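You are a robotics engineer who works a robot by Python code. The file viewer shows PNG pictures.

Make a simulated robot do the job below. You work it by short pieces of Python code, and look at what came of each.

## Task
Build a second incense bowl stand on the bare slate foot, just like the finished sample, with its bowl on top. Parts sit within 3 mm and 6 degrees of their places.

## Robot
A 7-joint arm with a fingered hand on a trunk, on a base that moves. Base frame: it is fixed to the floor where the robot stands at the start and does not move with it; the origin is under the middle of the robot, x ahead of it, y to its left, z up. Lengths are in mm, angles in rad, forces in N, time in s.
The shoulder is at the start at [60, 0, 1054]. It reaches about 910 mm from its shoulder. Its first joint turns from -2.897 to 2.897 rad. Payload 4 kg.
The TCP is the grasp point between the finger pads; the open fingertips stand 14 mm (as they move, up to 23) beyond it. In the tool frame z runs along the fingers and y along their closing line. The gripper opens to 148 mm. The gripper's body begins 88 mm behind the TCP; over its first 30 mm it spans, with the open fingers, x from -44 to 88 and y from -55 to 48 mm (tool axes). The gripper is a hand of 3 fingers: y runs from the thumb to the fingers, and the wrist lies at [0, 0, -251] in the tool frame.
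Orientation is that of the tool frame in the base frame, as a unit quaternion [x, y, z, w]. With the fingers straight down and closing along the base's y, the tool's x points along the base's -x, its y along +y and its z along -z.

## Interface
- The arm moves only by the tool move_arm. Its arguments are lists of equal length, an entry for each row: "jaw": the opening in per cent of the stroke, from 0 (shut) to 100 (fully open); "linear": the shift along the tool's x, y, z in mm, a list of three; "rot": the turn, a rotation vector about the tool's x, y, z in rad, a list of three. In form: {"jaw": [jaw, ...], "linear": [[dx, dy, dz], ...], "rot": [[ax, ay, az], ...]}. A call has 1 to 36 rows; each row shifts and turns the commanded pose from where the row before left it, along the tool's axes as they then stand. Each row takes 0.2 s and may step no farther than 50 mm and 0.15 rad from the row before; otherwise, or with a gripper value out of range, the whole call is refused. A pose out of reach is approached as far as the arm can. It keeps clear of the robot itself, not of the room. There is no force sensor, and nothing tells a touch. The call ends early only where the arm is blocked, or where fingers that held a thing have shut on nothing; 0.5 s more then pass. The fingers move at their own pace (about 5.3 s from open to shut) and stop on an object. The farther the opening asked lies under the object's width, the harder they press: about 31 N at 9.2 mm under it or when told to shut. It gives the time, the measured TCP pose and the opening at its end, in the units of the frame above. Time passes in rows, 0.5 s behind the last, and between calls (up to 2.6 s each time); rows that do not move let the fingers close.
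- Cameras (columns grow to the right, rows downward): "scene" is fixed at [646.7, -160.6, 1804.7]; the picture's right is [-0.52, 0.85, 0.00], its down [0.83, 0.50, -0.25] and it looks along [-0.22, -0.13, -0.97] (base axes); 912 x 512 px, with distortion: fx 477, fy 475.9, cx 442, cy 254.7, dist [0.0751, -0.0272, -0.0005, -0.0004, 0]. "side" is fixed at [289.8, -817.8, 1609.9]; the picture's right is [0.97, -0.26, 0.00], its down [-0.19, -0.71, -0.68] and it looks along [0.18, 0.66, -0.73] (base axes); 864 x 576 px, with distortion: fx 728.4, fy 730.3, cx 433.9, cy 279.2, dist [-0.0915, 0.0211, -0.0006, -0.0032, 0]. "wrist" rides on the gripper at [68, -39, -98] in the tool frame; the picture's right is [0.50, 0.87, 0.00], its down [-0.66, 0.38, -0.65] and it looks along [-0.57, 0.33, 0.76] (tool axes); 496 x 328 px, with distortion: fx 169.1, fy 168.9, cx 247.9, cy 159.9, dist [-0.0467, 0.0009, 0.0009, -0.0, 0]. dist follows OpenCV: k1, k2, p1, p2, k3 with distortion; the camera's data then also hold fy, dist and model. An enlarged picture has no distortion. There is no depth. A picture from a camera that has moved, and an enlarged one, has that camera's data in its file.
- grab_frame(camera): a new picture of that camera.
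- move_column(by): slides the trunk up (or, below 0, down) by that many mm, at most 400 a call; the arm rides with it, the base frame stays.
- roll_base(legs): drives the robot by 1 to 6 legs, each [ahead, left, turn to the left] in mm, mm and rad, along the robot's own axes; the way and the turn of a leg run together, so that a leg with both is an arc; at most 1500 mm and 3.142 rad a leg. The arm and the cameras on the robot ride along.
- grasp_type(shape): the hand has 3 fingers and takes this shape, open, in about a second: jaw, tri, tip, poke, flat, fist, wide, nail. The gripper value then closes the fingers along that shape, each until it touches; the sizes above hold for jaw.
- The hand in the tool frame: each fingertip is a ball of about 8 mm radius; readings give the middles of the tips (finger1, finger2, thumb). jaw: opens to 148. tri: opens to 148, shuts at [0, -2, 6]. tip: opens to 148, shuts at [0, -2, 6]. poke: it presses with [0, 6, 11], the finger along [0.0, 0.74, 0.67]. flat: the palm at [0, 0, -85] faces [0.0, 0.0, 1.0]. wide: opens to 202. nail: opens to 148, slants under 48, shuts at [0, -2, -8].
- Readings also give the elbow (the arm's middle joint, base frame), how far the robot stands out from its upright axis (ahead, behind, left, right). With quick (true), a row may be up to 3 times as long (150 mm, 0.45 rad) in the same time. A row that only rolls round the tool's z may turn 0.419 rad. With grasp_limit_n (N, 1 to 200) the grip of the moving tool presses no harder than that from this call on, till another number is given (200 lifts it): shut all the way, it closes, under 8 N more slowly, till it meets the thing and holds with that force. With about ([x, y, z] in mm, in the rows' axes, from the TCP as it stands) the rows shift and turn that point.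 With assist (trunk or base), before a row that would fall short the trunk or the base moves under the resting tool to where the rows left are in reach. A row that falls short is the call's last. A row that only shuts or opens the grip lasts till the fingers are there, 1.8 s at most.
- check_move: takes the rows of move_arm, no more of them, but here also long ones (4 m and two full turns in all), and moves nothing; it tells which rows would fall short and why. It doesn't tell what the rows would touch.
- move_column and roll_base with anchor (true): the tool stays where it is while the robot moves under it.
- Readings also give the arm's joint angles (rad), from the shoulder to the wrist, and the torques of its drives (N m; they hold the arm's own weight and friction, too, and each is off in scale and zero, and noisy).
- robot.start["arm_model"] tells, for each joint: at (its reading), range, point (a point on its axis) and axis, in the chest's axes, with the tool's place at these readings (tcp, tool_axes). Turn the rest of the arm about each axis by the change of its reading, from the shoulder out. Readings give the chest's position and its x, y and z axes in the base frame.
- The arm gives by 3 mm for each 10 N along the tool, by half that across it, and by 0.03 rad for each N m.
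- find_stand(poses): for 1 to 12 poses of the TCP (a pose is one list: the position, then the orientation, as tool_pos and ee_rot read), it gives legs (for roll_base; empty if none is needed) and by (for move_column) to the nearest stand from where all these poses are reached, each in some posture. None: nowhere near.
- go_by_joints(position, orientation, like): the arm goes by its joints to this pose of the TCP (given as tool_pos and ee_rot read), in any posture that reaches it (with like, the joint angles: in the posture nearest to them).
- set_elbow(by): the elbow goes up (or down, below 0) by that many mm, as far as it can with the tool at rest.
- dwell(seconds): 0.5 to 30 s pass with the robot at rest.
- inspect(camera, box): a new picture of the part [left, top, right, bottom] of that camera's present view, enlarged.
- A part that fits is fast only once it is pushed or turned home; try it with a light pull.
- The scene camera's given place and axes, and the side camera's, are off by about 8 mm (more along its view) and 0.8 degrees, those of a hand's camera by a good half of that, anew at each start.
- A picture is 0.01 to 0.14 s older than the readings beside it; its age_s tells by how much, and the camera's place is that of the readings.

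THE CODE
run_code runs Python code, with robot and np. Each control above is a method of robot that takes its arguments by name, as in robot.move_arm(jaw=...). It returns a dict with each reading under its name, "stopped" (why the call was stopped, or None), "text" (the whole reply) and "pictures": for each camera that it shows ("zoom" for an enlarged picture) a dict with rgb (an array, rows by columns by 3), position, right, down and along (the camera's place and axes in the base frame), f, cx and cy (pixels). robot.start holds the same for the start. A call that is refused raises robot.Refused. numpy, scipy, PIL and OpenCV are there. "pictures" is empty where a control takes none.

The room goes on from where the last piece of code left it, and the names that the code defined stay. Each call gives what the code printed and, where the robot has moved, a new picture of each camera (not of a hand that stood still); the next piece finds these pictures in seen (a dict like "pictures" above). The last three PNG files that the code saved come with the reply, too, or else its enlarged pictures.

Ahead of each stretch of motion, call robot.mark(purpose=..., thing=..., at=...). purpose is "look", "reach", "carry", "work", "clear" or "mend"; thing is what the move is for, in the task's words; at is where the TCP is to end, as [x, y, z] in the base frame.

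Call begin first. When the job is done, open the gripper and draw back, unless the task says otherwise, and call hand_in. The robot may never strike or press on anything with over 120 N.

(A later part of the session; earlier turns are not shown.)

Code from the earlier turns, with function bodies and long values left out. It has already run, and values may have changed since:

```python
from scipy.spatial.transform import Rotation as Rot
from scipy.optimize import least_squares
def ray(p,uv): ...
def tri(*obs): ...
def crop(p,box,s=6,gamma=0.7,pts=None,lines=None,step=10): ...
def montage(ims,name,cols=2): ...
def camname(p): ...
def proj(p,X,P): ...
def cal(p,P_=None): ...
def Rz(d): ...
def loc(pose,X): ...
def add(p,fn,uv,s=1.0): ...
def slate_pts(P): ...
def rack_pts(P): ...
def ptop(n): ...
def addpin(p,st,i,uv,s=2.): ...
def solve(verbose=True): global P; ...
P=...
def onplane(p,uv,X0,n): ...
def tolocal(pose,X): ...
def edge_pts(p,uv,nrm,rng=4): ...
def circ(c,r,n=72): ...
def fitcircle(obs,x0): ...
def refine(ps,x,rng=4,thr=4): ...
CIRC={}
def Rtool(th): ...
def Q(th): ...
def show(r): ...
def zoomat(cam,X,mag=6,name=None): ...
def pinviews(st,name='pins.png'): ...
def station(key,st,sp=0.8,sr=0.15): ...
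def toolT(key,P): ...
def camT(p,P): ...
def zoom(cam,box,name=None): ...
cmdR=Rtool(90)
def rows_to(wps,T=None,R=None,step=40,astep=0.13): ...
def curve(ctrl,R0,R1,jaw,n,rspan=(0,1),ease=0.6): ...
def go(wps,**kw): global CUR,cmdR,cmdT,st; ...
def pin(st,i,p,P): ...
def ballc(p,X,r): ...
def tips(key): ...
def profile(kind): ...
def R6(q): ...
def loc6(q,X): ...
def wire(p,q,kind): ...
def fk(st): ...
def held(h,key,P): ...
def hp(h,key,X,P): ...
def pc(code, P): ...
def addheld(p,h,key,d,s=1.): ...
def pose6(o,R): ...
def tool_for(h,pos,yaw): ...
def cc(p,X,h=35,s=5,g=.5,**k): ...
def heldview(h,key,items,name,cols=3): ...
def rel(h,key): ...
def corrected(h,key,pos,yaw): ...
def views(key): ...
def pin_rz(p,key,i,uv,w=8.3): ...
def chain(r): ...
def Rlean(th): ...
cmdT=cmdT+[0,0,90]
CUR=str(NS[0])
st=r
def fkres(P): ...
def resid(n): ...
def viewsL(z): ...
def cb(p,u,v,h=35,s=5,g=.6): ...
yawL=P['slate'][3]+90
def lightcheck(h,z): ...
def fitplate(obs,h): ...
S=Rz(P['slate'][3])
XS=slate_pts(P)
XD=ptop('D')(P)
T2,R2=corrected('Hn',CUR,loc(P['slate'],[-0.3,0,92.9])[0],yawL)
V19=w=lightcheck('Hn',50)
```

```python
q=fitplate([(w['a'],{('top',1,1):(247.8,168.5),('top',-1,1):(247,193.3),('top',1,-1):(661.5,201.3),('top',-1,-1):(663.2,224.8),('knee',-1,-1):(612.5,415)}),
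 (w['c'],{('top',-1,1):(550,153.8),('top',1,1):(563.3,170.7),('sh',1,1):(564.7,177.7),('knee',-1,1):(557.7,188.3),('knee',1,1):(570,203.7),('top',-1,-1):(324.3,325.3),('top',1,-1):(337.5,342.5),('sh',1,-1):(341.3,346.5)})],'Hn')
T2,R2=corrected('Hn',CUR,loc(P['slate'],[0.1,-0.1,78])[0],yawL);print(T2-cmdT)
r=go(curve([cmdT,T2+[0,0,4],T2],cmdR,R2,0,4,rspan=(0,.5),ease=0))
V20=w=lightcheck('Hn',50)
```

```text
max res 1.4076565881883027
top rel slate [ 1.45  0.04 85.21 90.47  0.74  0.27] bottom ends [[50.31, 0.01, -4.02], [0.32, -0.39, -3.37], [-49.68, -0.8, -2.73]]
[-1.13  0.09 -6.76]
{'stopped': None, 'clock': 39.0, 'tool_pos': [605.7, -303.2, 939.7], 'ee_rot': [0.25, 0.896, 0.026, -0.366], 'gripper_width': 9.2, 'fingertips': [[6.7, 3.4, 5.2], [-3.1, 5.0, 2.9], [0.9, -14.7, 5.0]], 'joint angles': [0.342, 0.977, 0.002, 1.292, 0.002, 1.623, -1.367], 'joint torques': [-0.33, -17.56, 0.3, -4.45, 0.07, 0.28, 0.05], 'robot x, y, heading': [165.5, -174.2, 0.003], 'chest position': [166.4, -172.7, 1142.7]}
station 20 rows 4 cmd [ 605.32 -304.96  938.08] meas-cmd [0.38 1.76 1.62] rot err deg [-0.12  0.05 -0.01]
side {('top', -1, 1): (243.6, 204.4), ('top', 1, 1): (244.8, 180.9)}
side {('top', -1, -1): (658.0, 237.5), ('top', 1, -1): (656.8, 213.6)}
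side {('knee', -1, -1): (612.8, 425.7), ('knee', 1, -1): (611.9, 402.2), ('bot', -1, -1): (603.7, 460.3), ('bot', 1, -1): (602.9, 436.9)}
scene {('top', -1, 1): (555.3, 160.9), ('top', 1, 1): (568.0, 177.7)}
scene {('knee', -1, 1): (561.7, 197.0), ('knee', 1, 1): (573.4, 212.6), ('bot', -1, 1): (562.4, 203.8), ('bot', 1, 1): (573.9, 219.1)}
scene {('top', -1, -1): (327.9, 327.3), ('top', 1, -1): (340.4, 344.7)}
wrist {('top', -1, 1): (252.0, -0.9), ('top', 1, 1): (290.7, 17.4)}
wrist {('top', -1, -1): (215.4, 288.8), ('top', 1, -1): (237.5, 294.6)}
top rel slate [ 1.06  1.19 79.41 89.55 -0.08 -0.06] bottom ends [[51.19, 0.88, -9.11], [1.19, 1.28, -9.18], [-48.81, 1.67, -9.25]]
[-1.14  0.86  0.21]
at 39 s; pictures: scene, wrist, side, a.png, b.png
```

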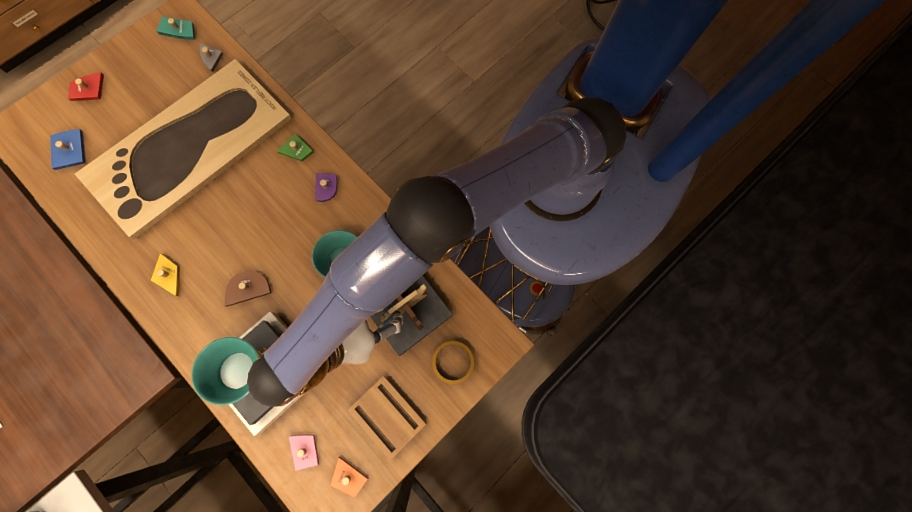

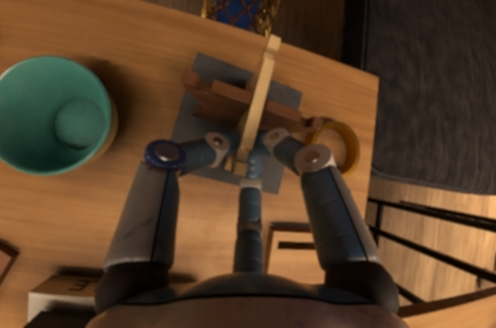

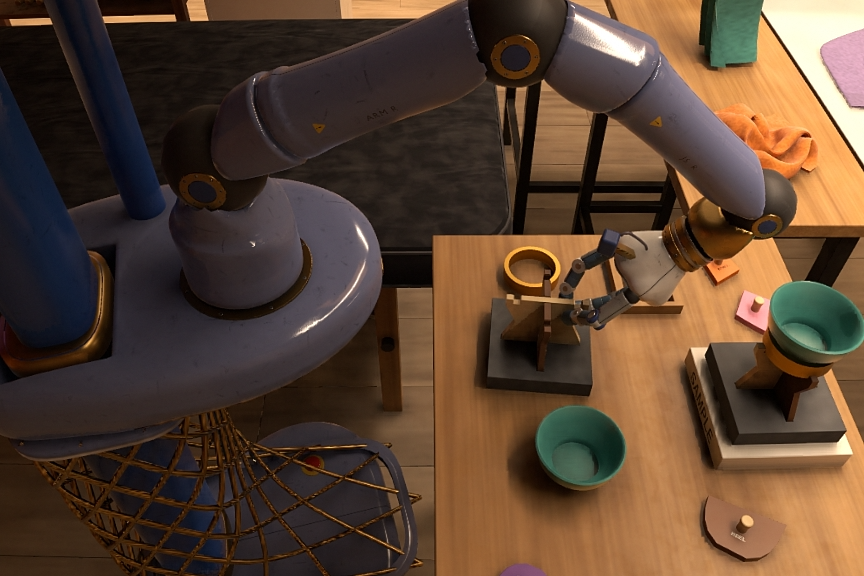

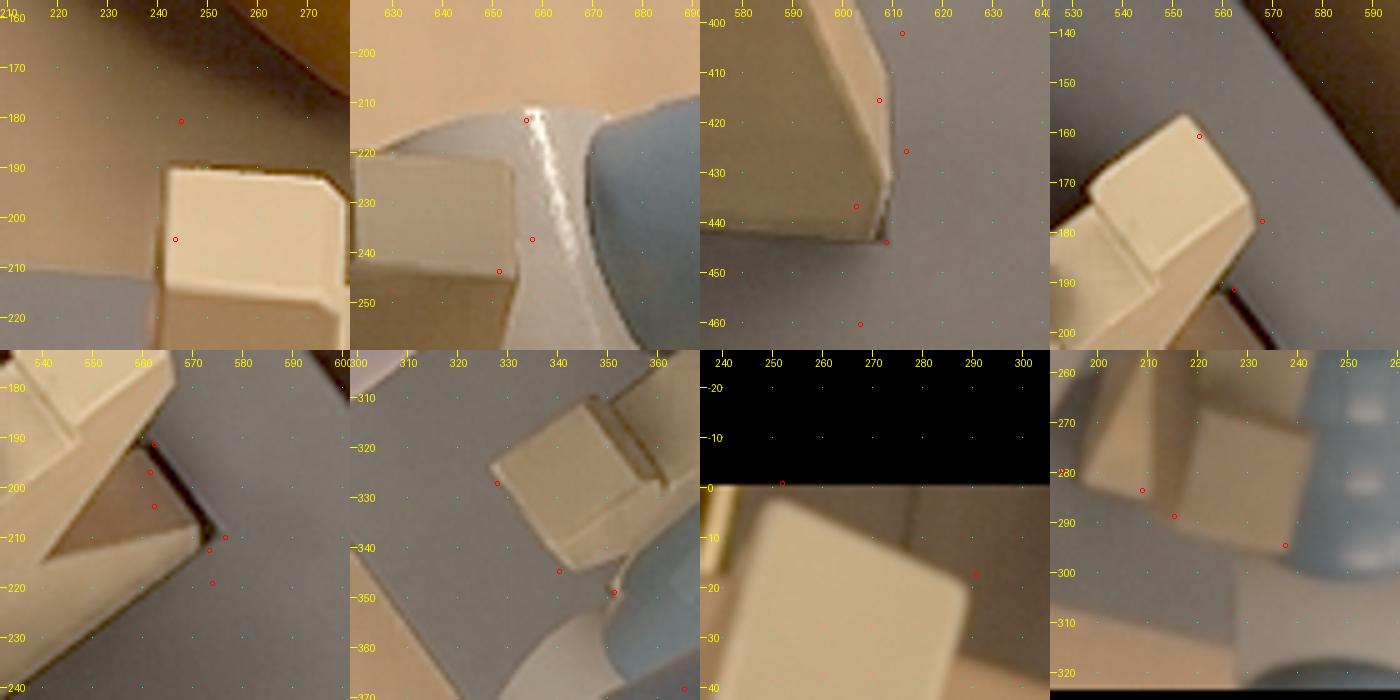

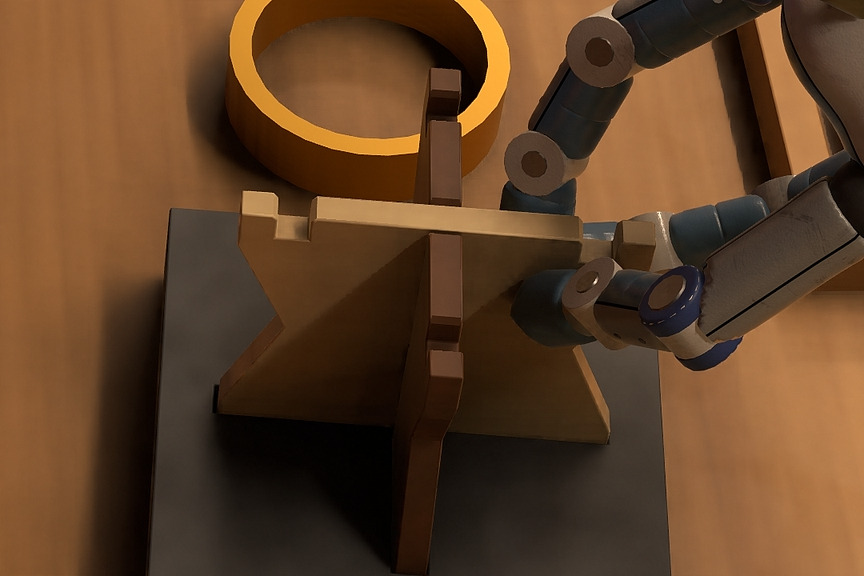

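```python
for n,(o,x) in CIRC.items():
    x,e=fitcircle(o,x);CIRC[n]=(o,x);print(n,x,round(e,2))
print('table',P['table'],'slate',P['slate'],'sam',P['sam'])
ring=CIRC['ring_o'][1]
OFF=np.array([-1.3,0.9,0.1])
Rr=Rtool(P['slate'][3]+45);gr=ring[:3]+[0,0,-5.5+6]-OFF
c0=cmdT.copy()
robot.mark(purpose='clear',thing='light plate of the stand',at=(c0+S@[28,1,50]).round(1).tolist())
r=go([(c0,cmdR,15),(c0+S@[3,1,1],cmdR,19),(c0+S@[7,1,4],cmdR,23),(c0+S@[13,1,13],cmdR,27),(c0+S@[21,1,30],cmdR,31),(c0+S@[28,1,50],cmdR,35)])
robot.mark(purpose='reach',thing='ring of the stand',at=gr.round(1).tolist())
wps=curve([cmdT,cmdT+S@[15,20,45],gr+[0,0,185],gr+[0,0,110],gr+[0,0,26]],cmdR,Rr,68,13,rspan=(0,.7))
def clearance(wps,rr):
    out=[]
    for p,R,*_ in wps:
        ch=chain(rr);X=np.concatenate([ch@Rz(a).T for a in(0,120,240)]);X=tolocal(P['slate'],p+X@R.T);d=[]
        for hb in ([4,50,78],[50,4,78],[65,65,0]):
            d.append(np.linalg.norm(np.maximum(np.c_[np.abs(X[:,:2]),X[:,2]]-hb,0),axis=1).min()-10)
        out.append(min(d))
    return np.array(out)
cl=clearance(wps+[(gr,Rr)],58);print(cl)
if cl.min()>5:
    r=go(wps)
    a=zoomat('side',ring[:3]+[0,0,20],4,'a.png');b=zoom('wrist',[140,60,360,205]);
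    montage([crop(b,(0,0,496,324),2,.7,lines=[proj(b,circ(ring[:3],ring[3]),P)],step=50)],'b.png',1)
```

```text
ring_o [ 610.01 -165.52  869.95   39.86] 0.07
ring_i [ 610.02 -165.46  869.88   33.58] 0.07
bowl [ 555.01 -463.39  900.46   50.93] 0.12
sbowl [ 810.52 -458.6  1035.91   50.93] 0.11
table [851.06] slate [ 571.67 -296.83  877.45  -20.79] sam [ 810.32 -458.42  906.89  -14.65]
{'stopped': None, 'clock': 41.4, 'tool_pos': [629.9, -313.9, 989.7], 'ee_rot': [0.249, 0.897, 0.025, -0.365], 'gripper_width': 51.9, 'fingertips': [[28.7, 17.3, 6.1], [-29.5, 17.0, 6.1], [0.6, -34.0, 6.2]], 'joint angles': [0.344, 0.974, 0.007, 1.119, 0.0, 1.799, -1.363], 'joint torques': [-0.49, -17.56, 0.44, -5.25, 0.1, 0.8, 0.03], 'robot x, y, heading': [165.5, -174.2, 0.003], 'chest position': [166.6, -172.8, 1142.6]}
station 21 rows 6 cmd [ 631.86 -313.96  988.08] meas-cmd [-1.96  0.06  1.62] rot err deg [-0.21 -0.07  0.16]
[48.28 52.14 53.84 57.56 60.52 55.33 47.15 45.25 51.47 46.66 34.36 27.05 22.81 12.04]
{'stopped': None, 'clock': 44.5, 'tool_pos': [609.3, -164.5, 897.2], 'ee_rot': [0.54, 0.841, -0.002, -0.003], 'gripper_width': 98.5, 'fingertips': [[50.1, 29.1, 6.2], [-50.5, 29.0, 6.2], [0.5, -58.1, 6.3]], 'joint angles': [-0.059, 0.527, -0.049, 2.131, 0.054, 0.49, -0.459], 'joint torques': [0.23, -12.61, 0.16, -3.16, 0.09, 0.01, -0.06], 'robot x, y, heading': [165.5, -174.2, 0.003], 'chest position': [166.7, -172.7, 1142.6]}
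station 22 rows 13 cmd [ 611.31 -166.42  896.35] meas-cmd [-2.01  1.92  0.85] rot err deg [-0.01  0.41  0.38]
at 44 s; pictures: scene, wrist, side, a.png, b.png
```

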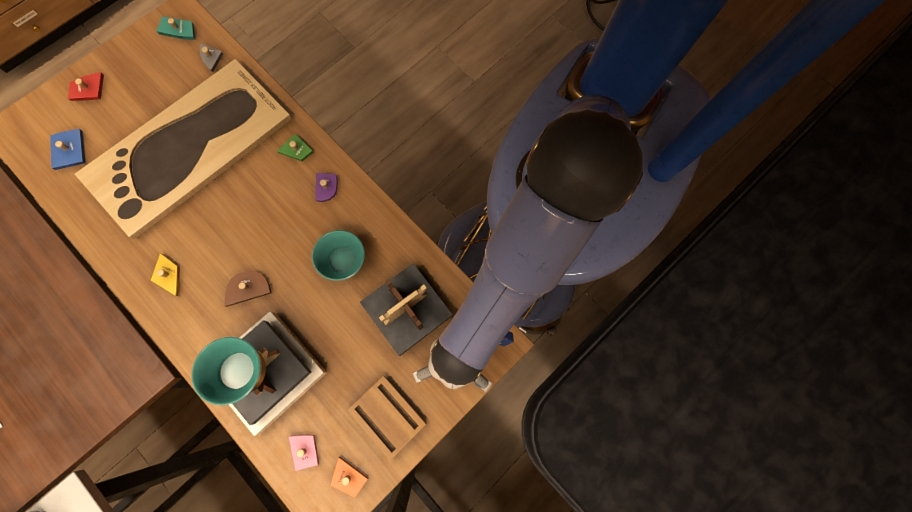

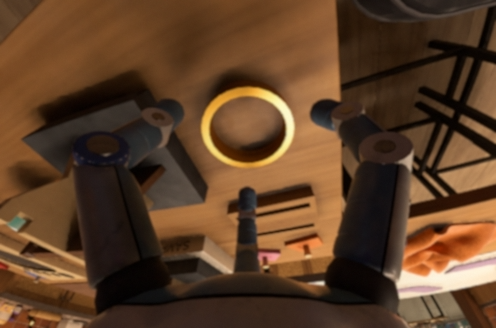

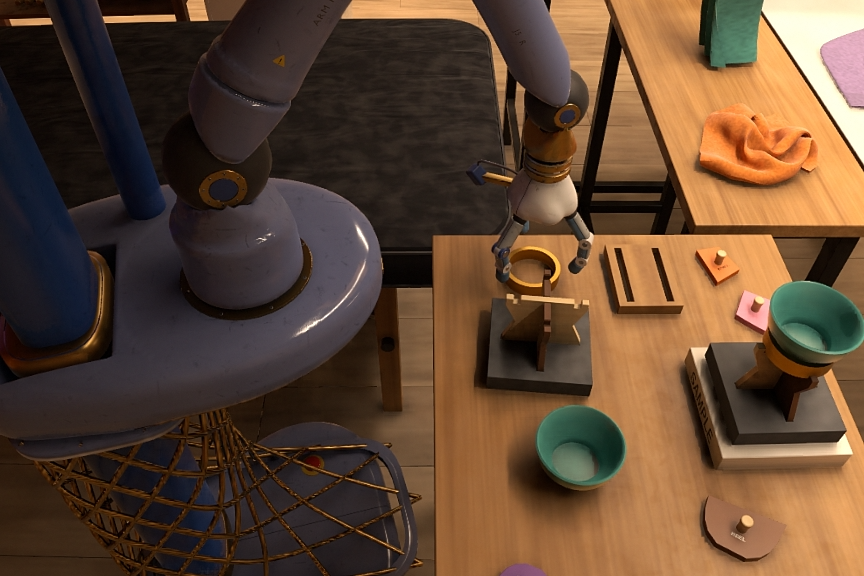

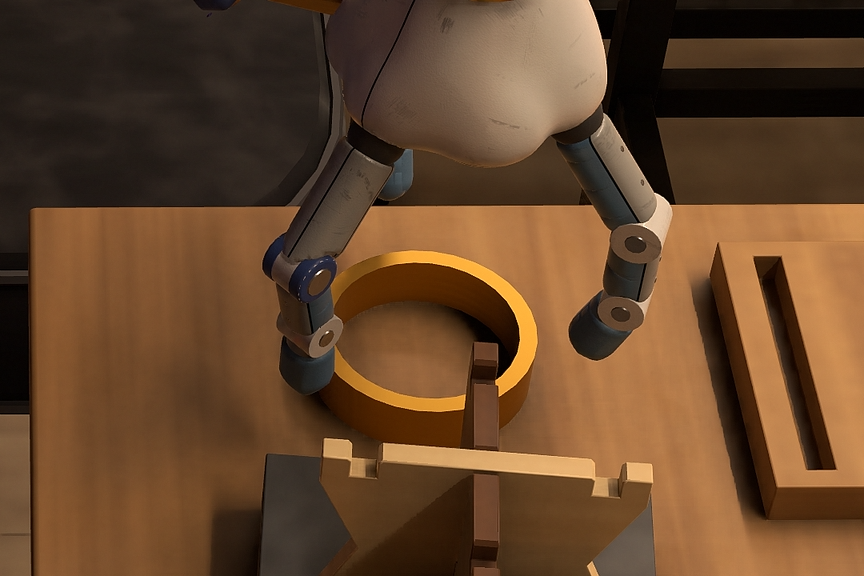

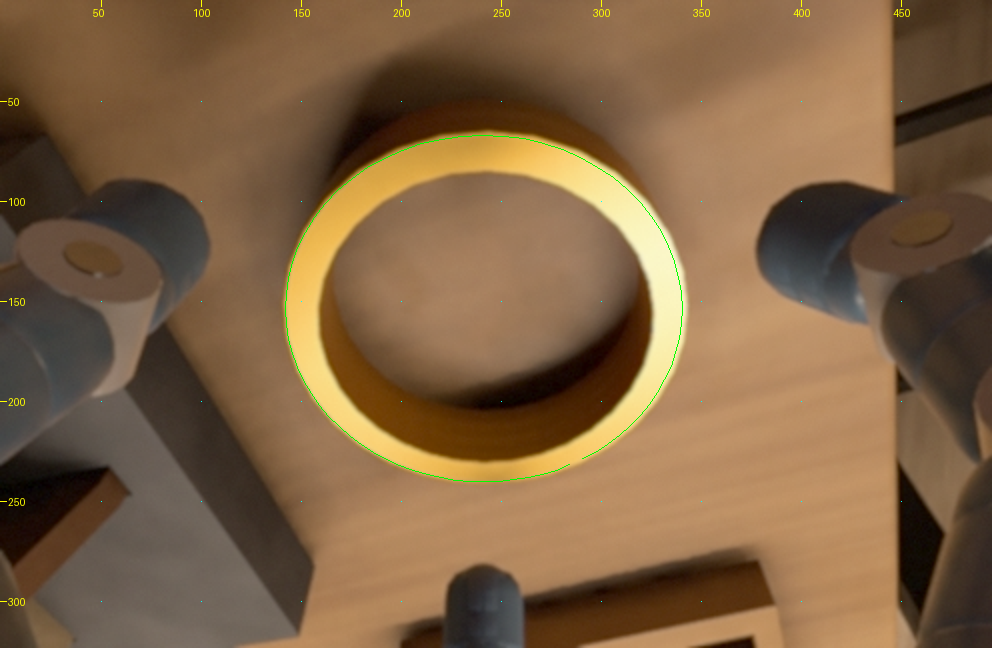

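```python
xa=zoomat('side',P['slate'][:3]+[0,0,70],6);xc=zoomat('scene',P['slate'][:3]+[0,0,50],5.4)
P['L']=np.r_[P['slate'][:3]+[0,0,78],P['slate'][3]+90];D1=np.r_[P['slate'][:3]+[0,0,78],P['slate'][3]]
XL=ptop('L')(P);XD=loc(D1,np.array([[-1,-1,0],[1,-1,0],[-1,1,0],[1,1,0]])*[P['pdim'][0],P['pdim'][1],0])
ims=[]
for p in(xa,xc):
    for X in(XL[:2],XL[2:],XD[:2],XD[2:]): ims.append(cc(p,X,pts=proj(p,np.r_[X,slate_pts(P)],P)));print(proj(p,X,P).round(1).tolist())
montage(ims,'a.png',4)
cz=P['slate'][:3]+[0,0,70.2]
montage([crop(xc,(180,0,720,514),2,.7,pts=proj(xc,slate_pts(P),P),lines=[proj(xc,circ(cz,39.9),P),proj(xc,circ(cz,33.6),P)],step=50)],'b.png',1)
```

```text
[[685.5, 297.9], [683.8, 269.4]]
[[190.3, 260.8], [191.5, 232.7]]
[[418.7, 455.2], [458.2, 458.3]]
[[417.1, 86.2], [453.6, 88.8]]
[[324.8, 330.0], [338.4, 348.7]]
[[569.1, 148.3], [582.9, 166.3]]
[[375.9, 122.5], [357.2, 136.2]]
[[554.6, 361.2], [535.7, 375.5]]
at 44 s; pictures: a.png, b.png
```

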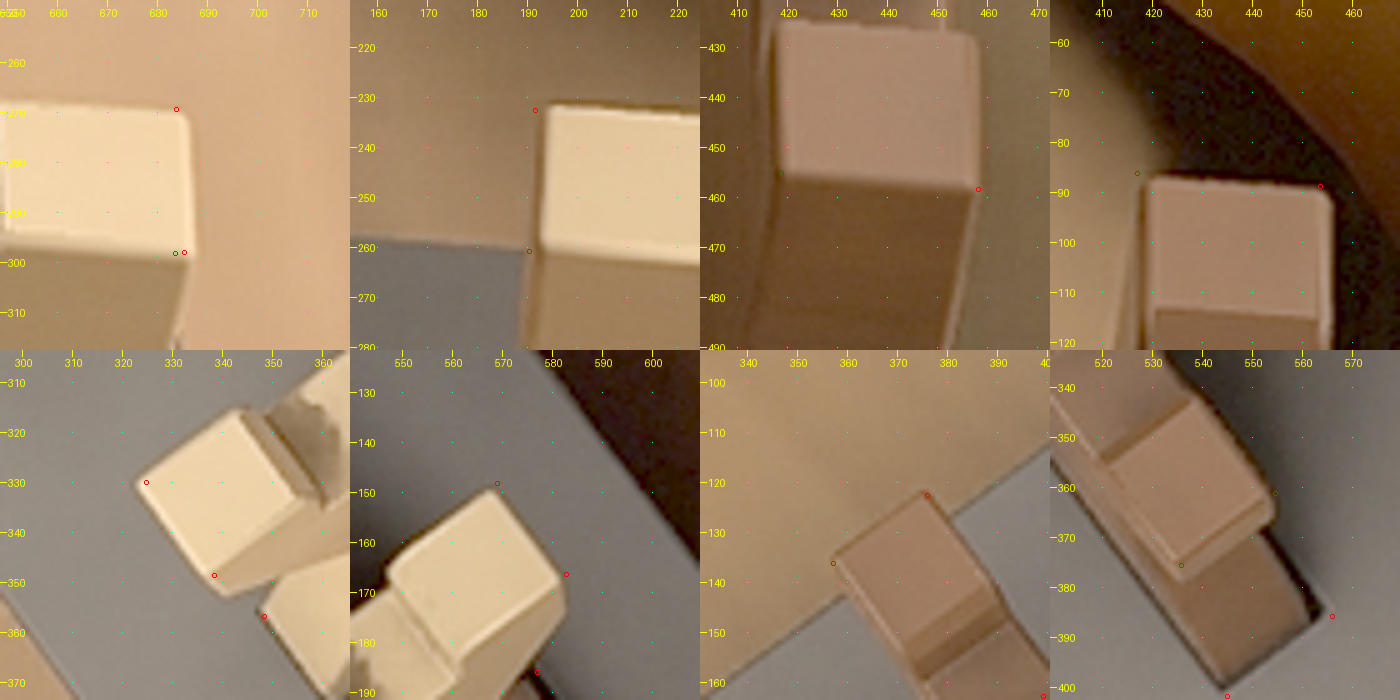

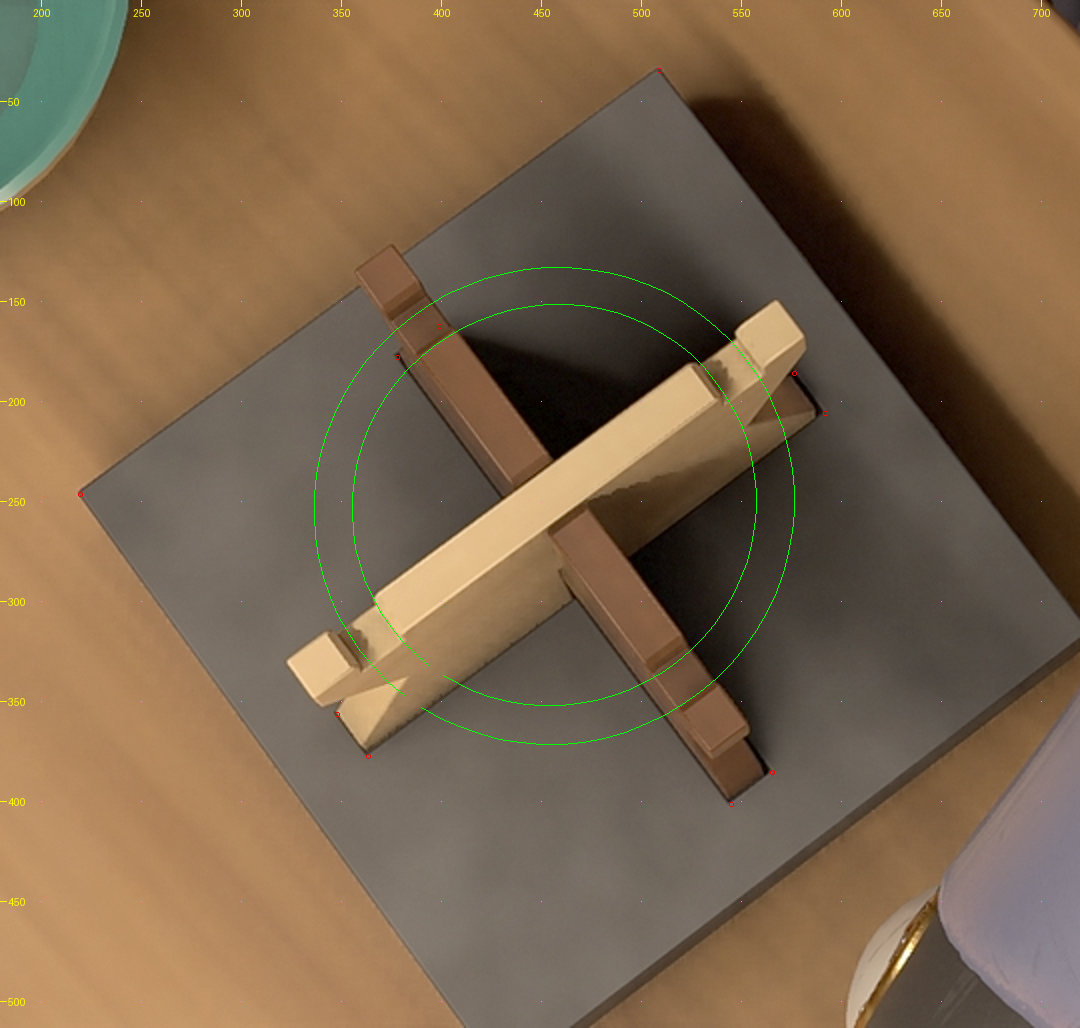

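```python
r=go([(gr+[0,0,z],Rr,68) for z in (17,8,2,-0.3)]+[(gr+[0,0,-0.3],Rr,35)],grasp_limit_n=12)
a=zoomat('side',ring[:3]+[0,0,10],5,'a.png');b=zoom('wrist',[140,60,360,205])
montage([crop(b,(0,0,496,324),2,.7,lines=[proj(b,circ(ring[:3],ring[3]),P)],step=50)],'b.png',1)
print(tips(CUR)-ring[:3])
```

```text
{'stopped': None, 'clock': 46.7, 'tool_pos': [610.1, -167.0, 871.1], 'ee_rot': [0.54, 0.841, -0.002, -0.003], 'gripper_width': 73.5, 'fingertips': [[39.9, 22.8, 6.3], [-38.8, 22.7, 5.6], [0.3, -43.9, 6.4]], 'joint angles': [-0.051, 0.595, -0.042, 2.129, 0.059, 0.424, -0.466], 'joint torques': [0.0, -12.46, 0.14, -2.96, 0.08, 0.07, -0.03], 'robot x, y, heading': [165.5, -174.2, 0.003], 'chest position': [166.7, -172.7, 1142.6]}
station 23 rows 5 cmd [ 611.31 -166.42  870.05] meas-cmd [-1.21 -0.58  1.05] rot err deg [-0.01  0.41  0.38]
[[  4.17  44.29  -5.19]
 [ 36.83 -27.31  -4.71]
 [-40.   -19.48  -4.96]]
at 47 s; pictures: scene, wrist, side, a.png, b.png
```

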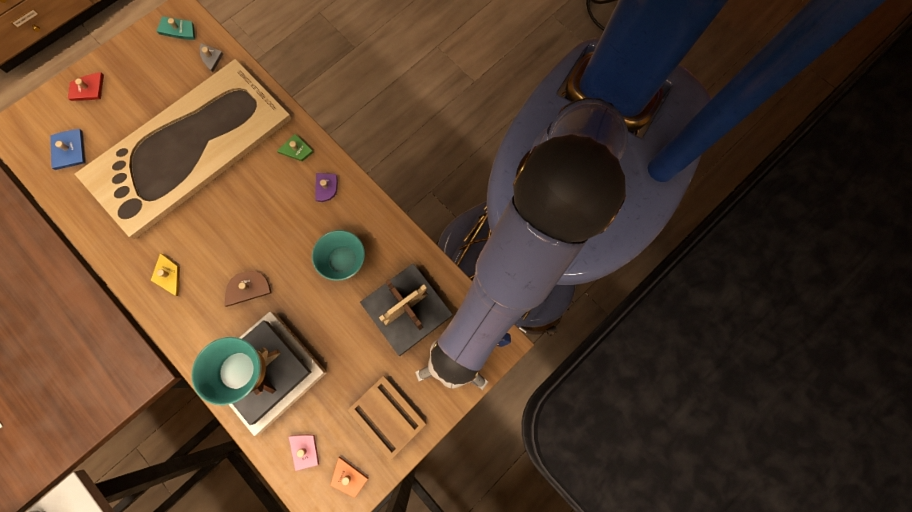

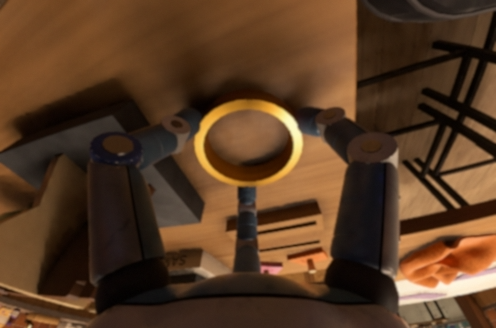

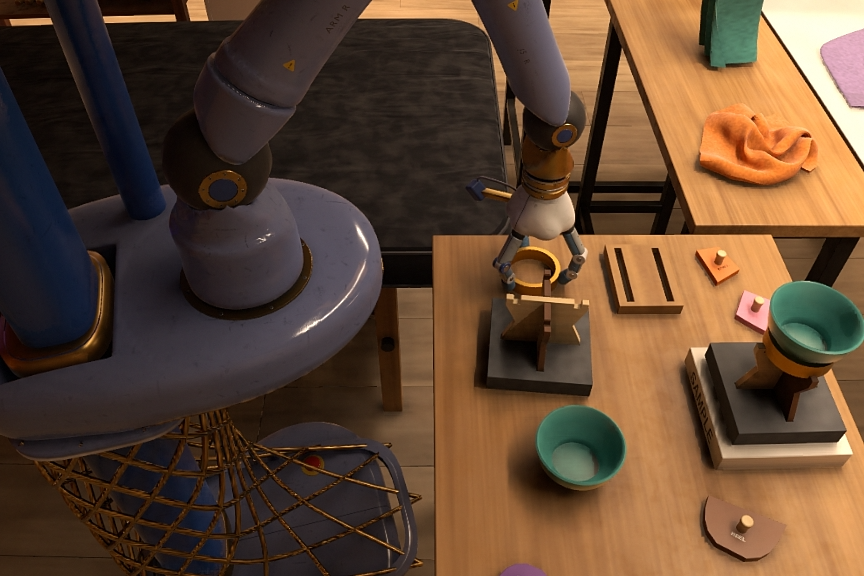

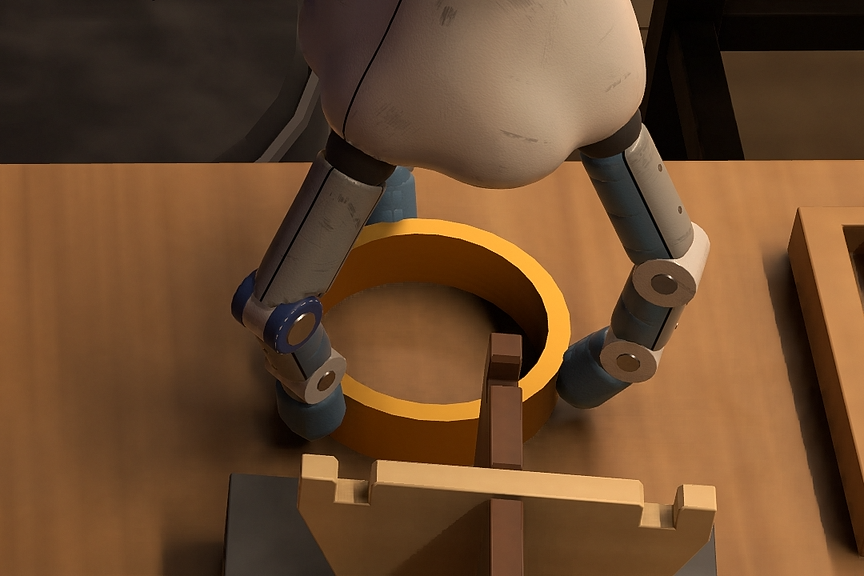

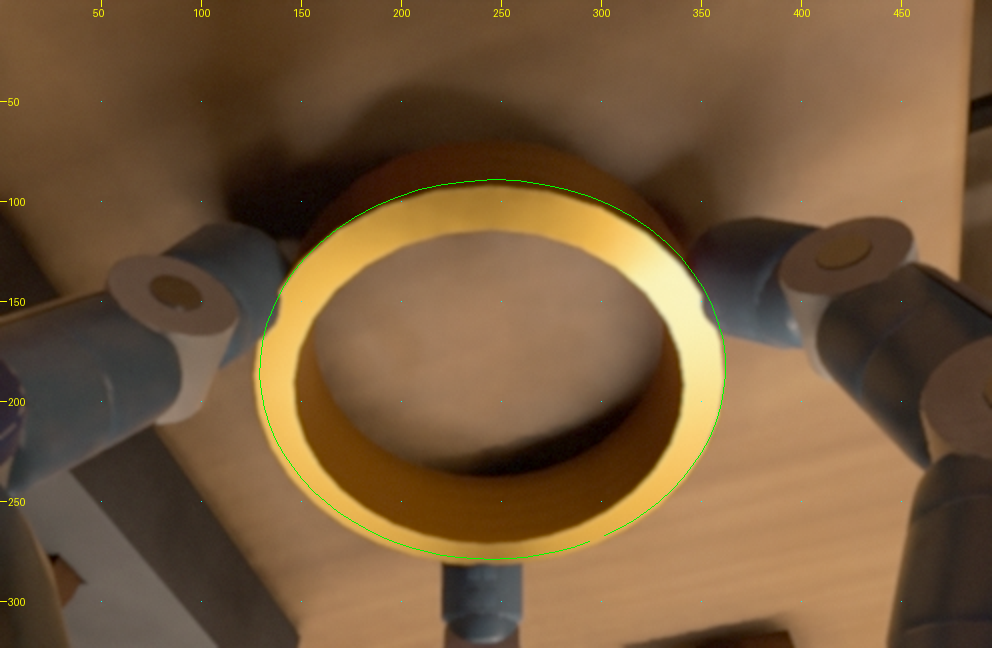

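```python
CX=loc(P['slate'],[0.5,-0.2,78])[0];RH=ring[2]-P['table'][0]
T1=CX+[0,0,RH+5+0.7]-OFF
robot.mark(purpose='carry',thing='ring of the stand',at=(T1-[0,0,13]).round(1).tolist())
wps=curve([cmdT,cmdT+[0,0,120],cmdT+[0,0,170],T1+[0,0,70],T1],cmdR,Rr,35,14,ease=.7)
q=np.array([tolocal(P['slate'],w_[0]-[0,0,RH+1+78]) for w_ in wps]);print(q.round(0).tolist())
if all(x[2]>3 for x in q if x[1]<102):
    r=go(wps)
    ra=zoomat('side',CX+[0,0,12],6,'a.png');rb=zoom('wrist',[160,70,340,200],'b.png');rc=zoomat('scene',CX,5.4,'c.png')
```

```text
[[-9.0, 136.0, -99.0], [-9.0, 136.0, -90.0], [-9.0, 136.0, -76.0], [-9.0, 135.0, -56.0], [-9.0, 133.0, -30.0], [-8.0, 126.0, -0.0], [-7.0, 109.0, 28.0], [-5.0, 81.0, 46.0], [-2.0, 50.0, 50.0], [-0.0, 25.0, 43.0], [1.0, 9.0, 32.0], [2.0, 2.0, 20.0], [2.0, -0.0, 11.0], [2.0, -1.0, 5.0]]
{'stopped': None, 'clock': 50.1, 'tool_pos': [571.1, -298.2, 980.3], 'ee_rot': [0.543, 0.84, -0.001, -0.001], 'gripper_width': 73.5, 'fingertips': [[40.9, 21.5, 5.3], [-37.7, 22.3, 6.0], [0.3, -43.9, 6.4]], 'joint angles': [0.182, 0.298, -0.192, 2.15, 0.087, 0.703, -0.853], 'joint torques': [-0.25, -11.26, -0.17, -5.16, 0.04, 0.07, 0.04], 'robot x, y, heading': [165.5, -174.2, 0.003], 'chest position': [166.6, -172.8, 1142.0]}
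station 24 rows 14 cmd [ 573.37 -298.09  979.95] meas-cmd [-2.27 -0.11  0.35] rot err deg [-0.03  0.16  0.03]
at 50 s; pictures: scene, wrist, side, a.png, b.png, c.png
```

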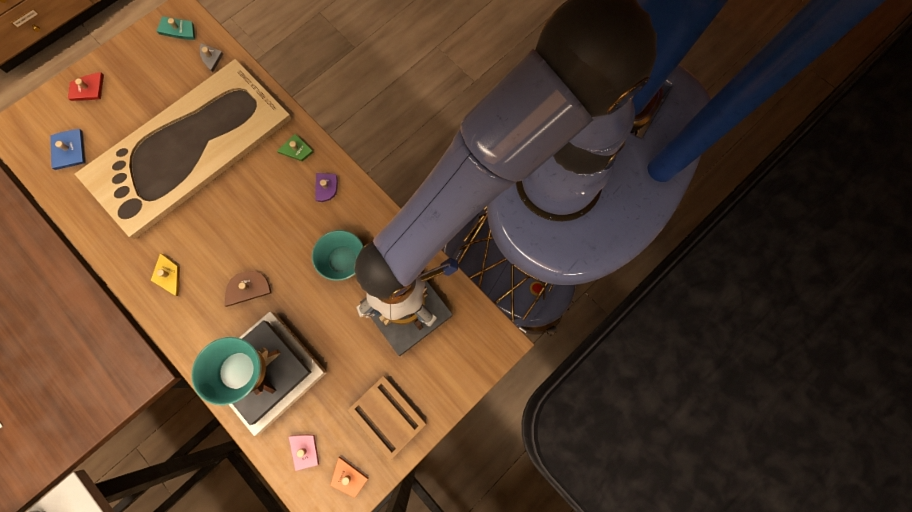

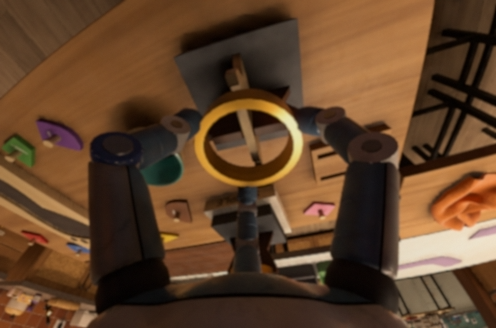

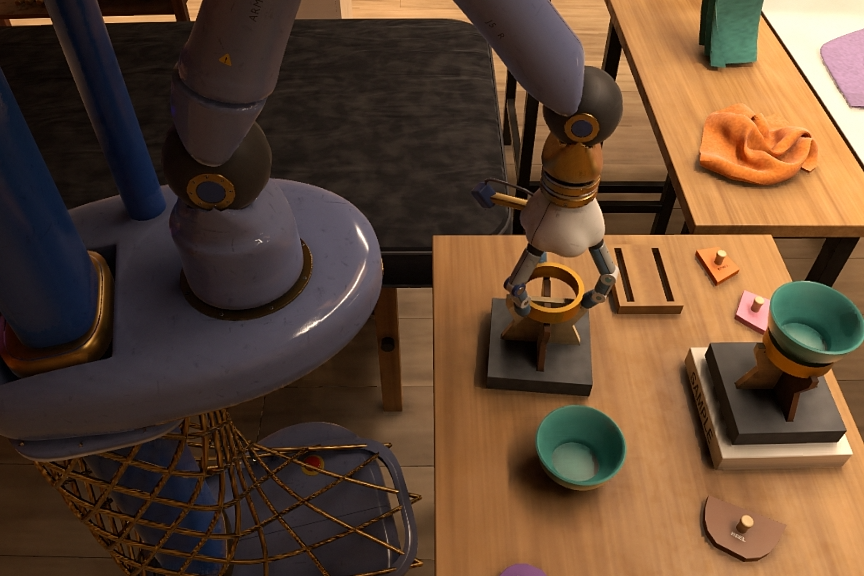

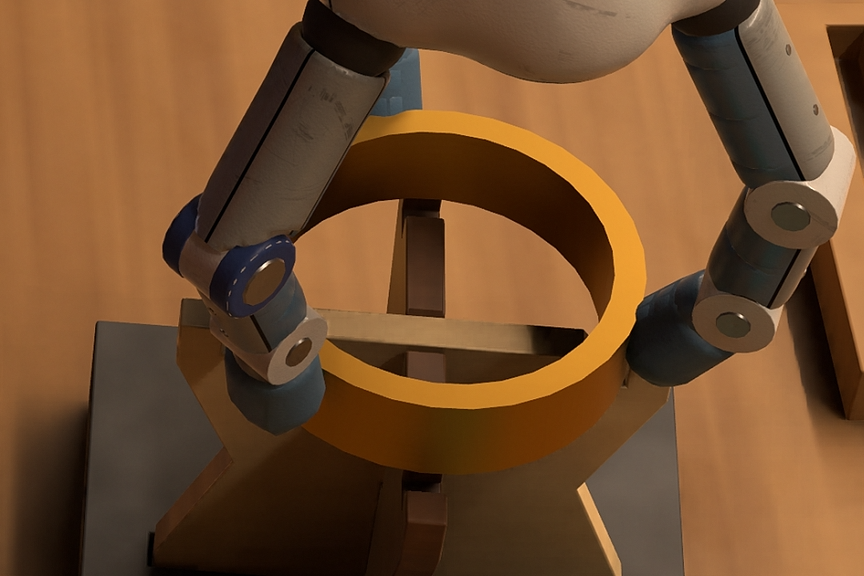

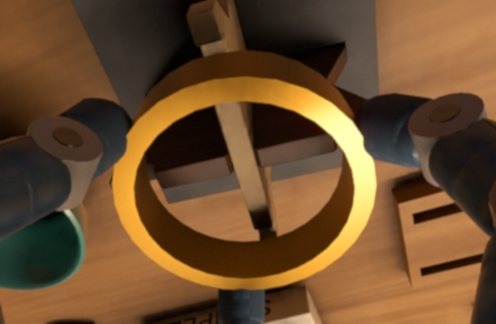

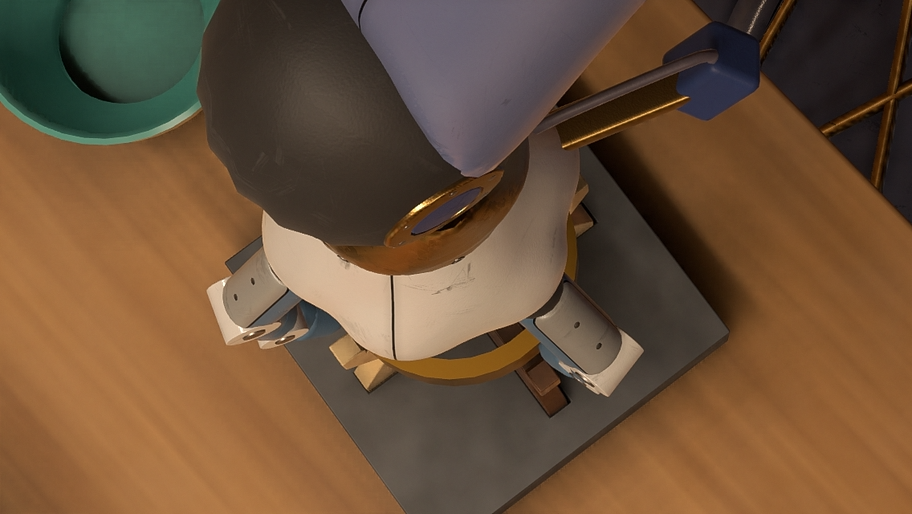

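```python
def cpts(x,r,az,dz=0):
    a=np.radians(np.array(az,float)+P['slate'][3]);Rt=Rot.from_rotvec(np.radians([x[3],x[4],0])).as_matrix()
    return x[:3]+np.c_[r*np.cos(a),r*np.sin(a),dz+0*a]@Rt.T
def fitring(spec,x0,rngs=(7,3,2)):
    x=np.array(x0,float)
    for rng in rngs:
        data=[]
        for p,r_,az in spec:
            az=np.array(az,float);uv=proj(p,cpts(x,r_,az),P);t=proj(p,cpts(x,r_,az+.5),P)-uv;n=np.c_[t[:,1],-t[:,0]];n/=np.linalg.norm(n,axis=1)[:,None]
            e=edge_pts(p,uv,n,rng);m=e[:,2]>3;data.append((p,r_,az[m],e[m,:2],n[m]))
        f=lambda x:np.concatenate([((proj(p,cpts(x,r_,az),P)-e)*n).sum(1) for p,r_,az,e,n in data])
        s=least_squares(f,x,loss='cauchy',f_scale=.7);x=s.x
    print('fit',tolocal(P['slate'],x[:3]),'tilt',x[3:],'med res',np.median(np.abs(s.fun)).round(2),len(s.fun));return x
Ro,Ri=CIRC['ring_o'][1][3],CIRC['ring_i'][1][3]
def ringspec(a,c): return [(a,Ro,np.r_[-125:-20:3,0:105:3]),(a,Ri,np.r_[-130:115:3]),(c,Ri,np.r_[35:90:2]),(c,Ro,np.r_[15:88:2])]
xr=fitring(ringspec(ra,rc)[:3],np.r_[toolT(CUR,P)[0]-[0,0,.7],0,0])
montage([crop(ra,(230,90,680,520),2,.7,lines=[proj(ra,cpts(xr,r_,np.r_[0:361:5],dz),P) for r_,dz in((Ro,0),(Ri,0),(Ro,-RH))],step=50),crop(rc,(320,200,620,430),3,.7,lines=[proj(rc,cpts(xr,r_,np.r_[0:361:5],dz),P) for r_,dz in((Ro,0),(Ri,0),(Ro,-RH))],step=50)],'a.png',2)
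print(tolocal(P['slate'],toolT(CUR,P)[0]),tolocal(P['slate'],fk(st)[0]+P['fkoff2']),tolocal(P['slate'],cmdT+OFF),tolocal(P['slate'],tips(CUR)))
```

```text
fit [  0.96  -0.21 101.51] tilt [ 0.19 -0.19] med res 0.23 179
[ -0.04  -1.49 102.85] [  1.25  -1.   102.15] [  0.5   -0.2  102.59] [[-13.8   42.62  97.51]
 [ 42.37 -12.37  96.76]
 [-31.3  -32.34  96.57]]
at 50 s; pictures: a.png
```

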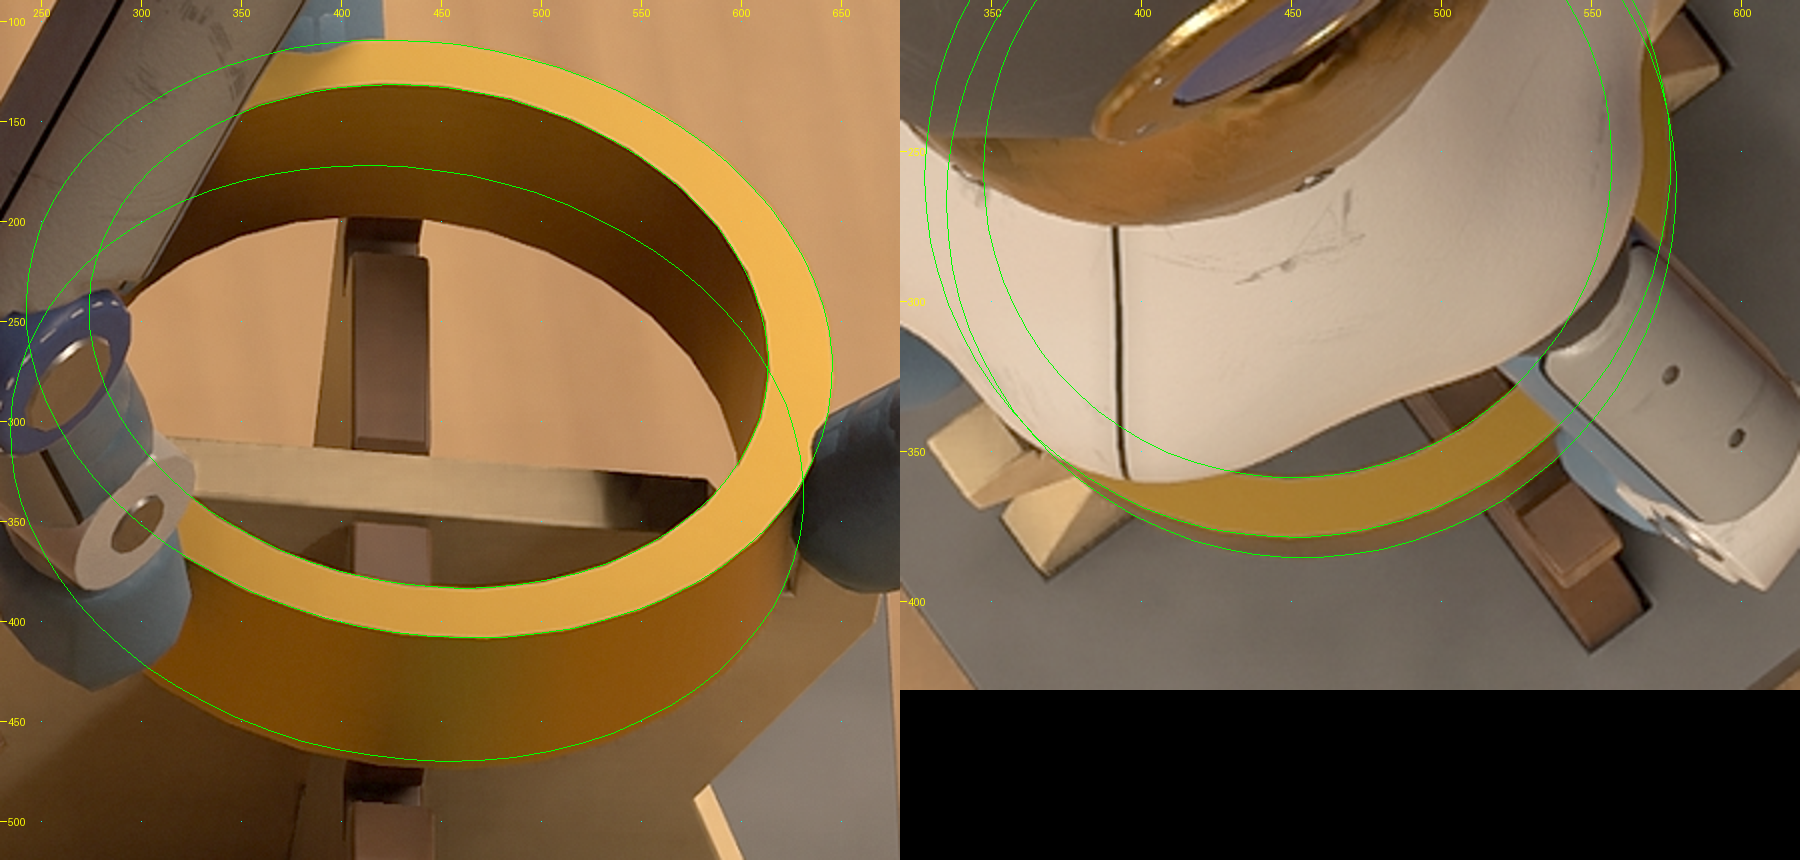

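```python
RH=20;c0=cmdT.copy()
r=go([(c0+S@[-0.45,-0.1,-z],cmdR,35) for z in (2,4.5,7,9.5,11.5)])
ra=zoomat('side',CX+[0,0,12],6);rb=zoom('wrist',[160,70,340,200],'b.png');rc=zoomat('scene',CX,5.4)
xr=fitring(ringspec(ra,rc)[:3],np.r_[CX+[0,0,12],0,0])
montage([crop(ra,(170,100,700,560),2,.7,lines=[proj(ra,cpts(xr,r_,np.r_[0:361:5],dz),P) for r_,dz in((Ro,0),(Ri,0))],step=50)],'a.png',1)
```

```text
{'stopped': None, 'clock': 51.4, 'tool_pos': [570.7, -296.1, 970.6], 'ee_rot': [0.543, 0.84, -0.001, -0.001], 'gripper_width': 73.5, 'fingertips': [[40.9, 21.5, 5.3], [-37.7, 22.3, 6.0], [0.3, -43.9, 6.4]], 'joint angles': [0.18, 0.316, -0.187, 2.166, 0.093, 0.67, -0.852], 'joint torques': [-0.19, -11.0, 0.0, -4.69, 0.11, 0.05, -0.01], 'robot x, y, heading': [165.5, -174.2, 0.003], 'chest position': [166.7, -172.8, 1142.0]}
station 25 rows 5 cmd [ 572.91 -298.02  968.45] meas-cmd [-2.21  1.92  2.15] rot err deg [-0.03  0.16  0.03]
fit [-0.9   1.61 91.45] tilt [ 0.1  -0.19] med res 0.22 178
at 51 s; pictures: scene, wrist, side, b.png, a.png
```

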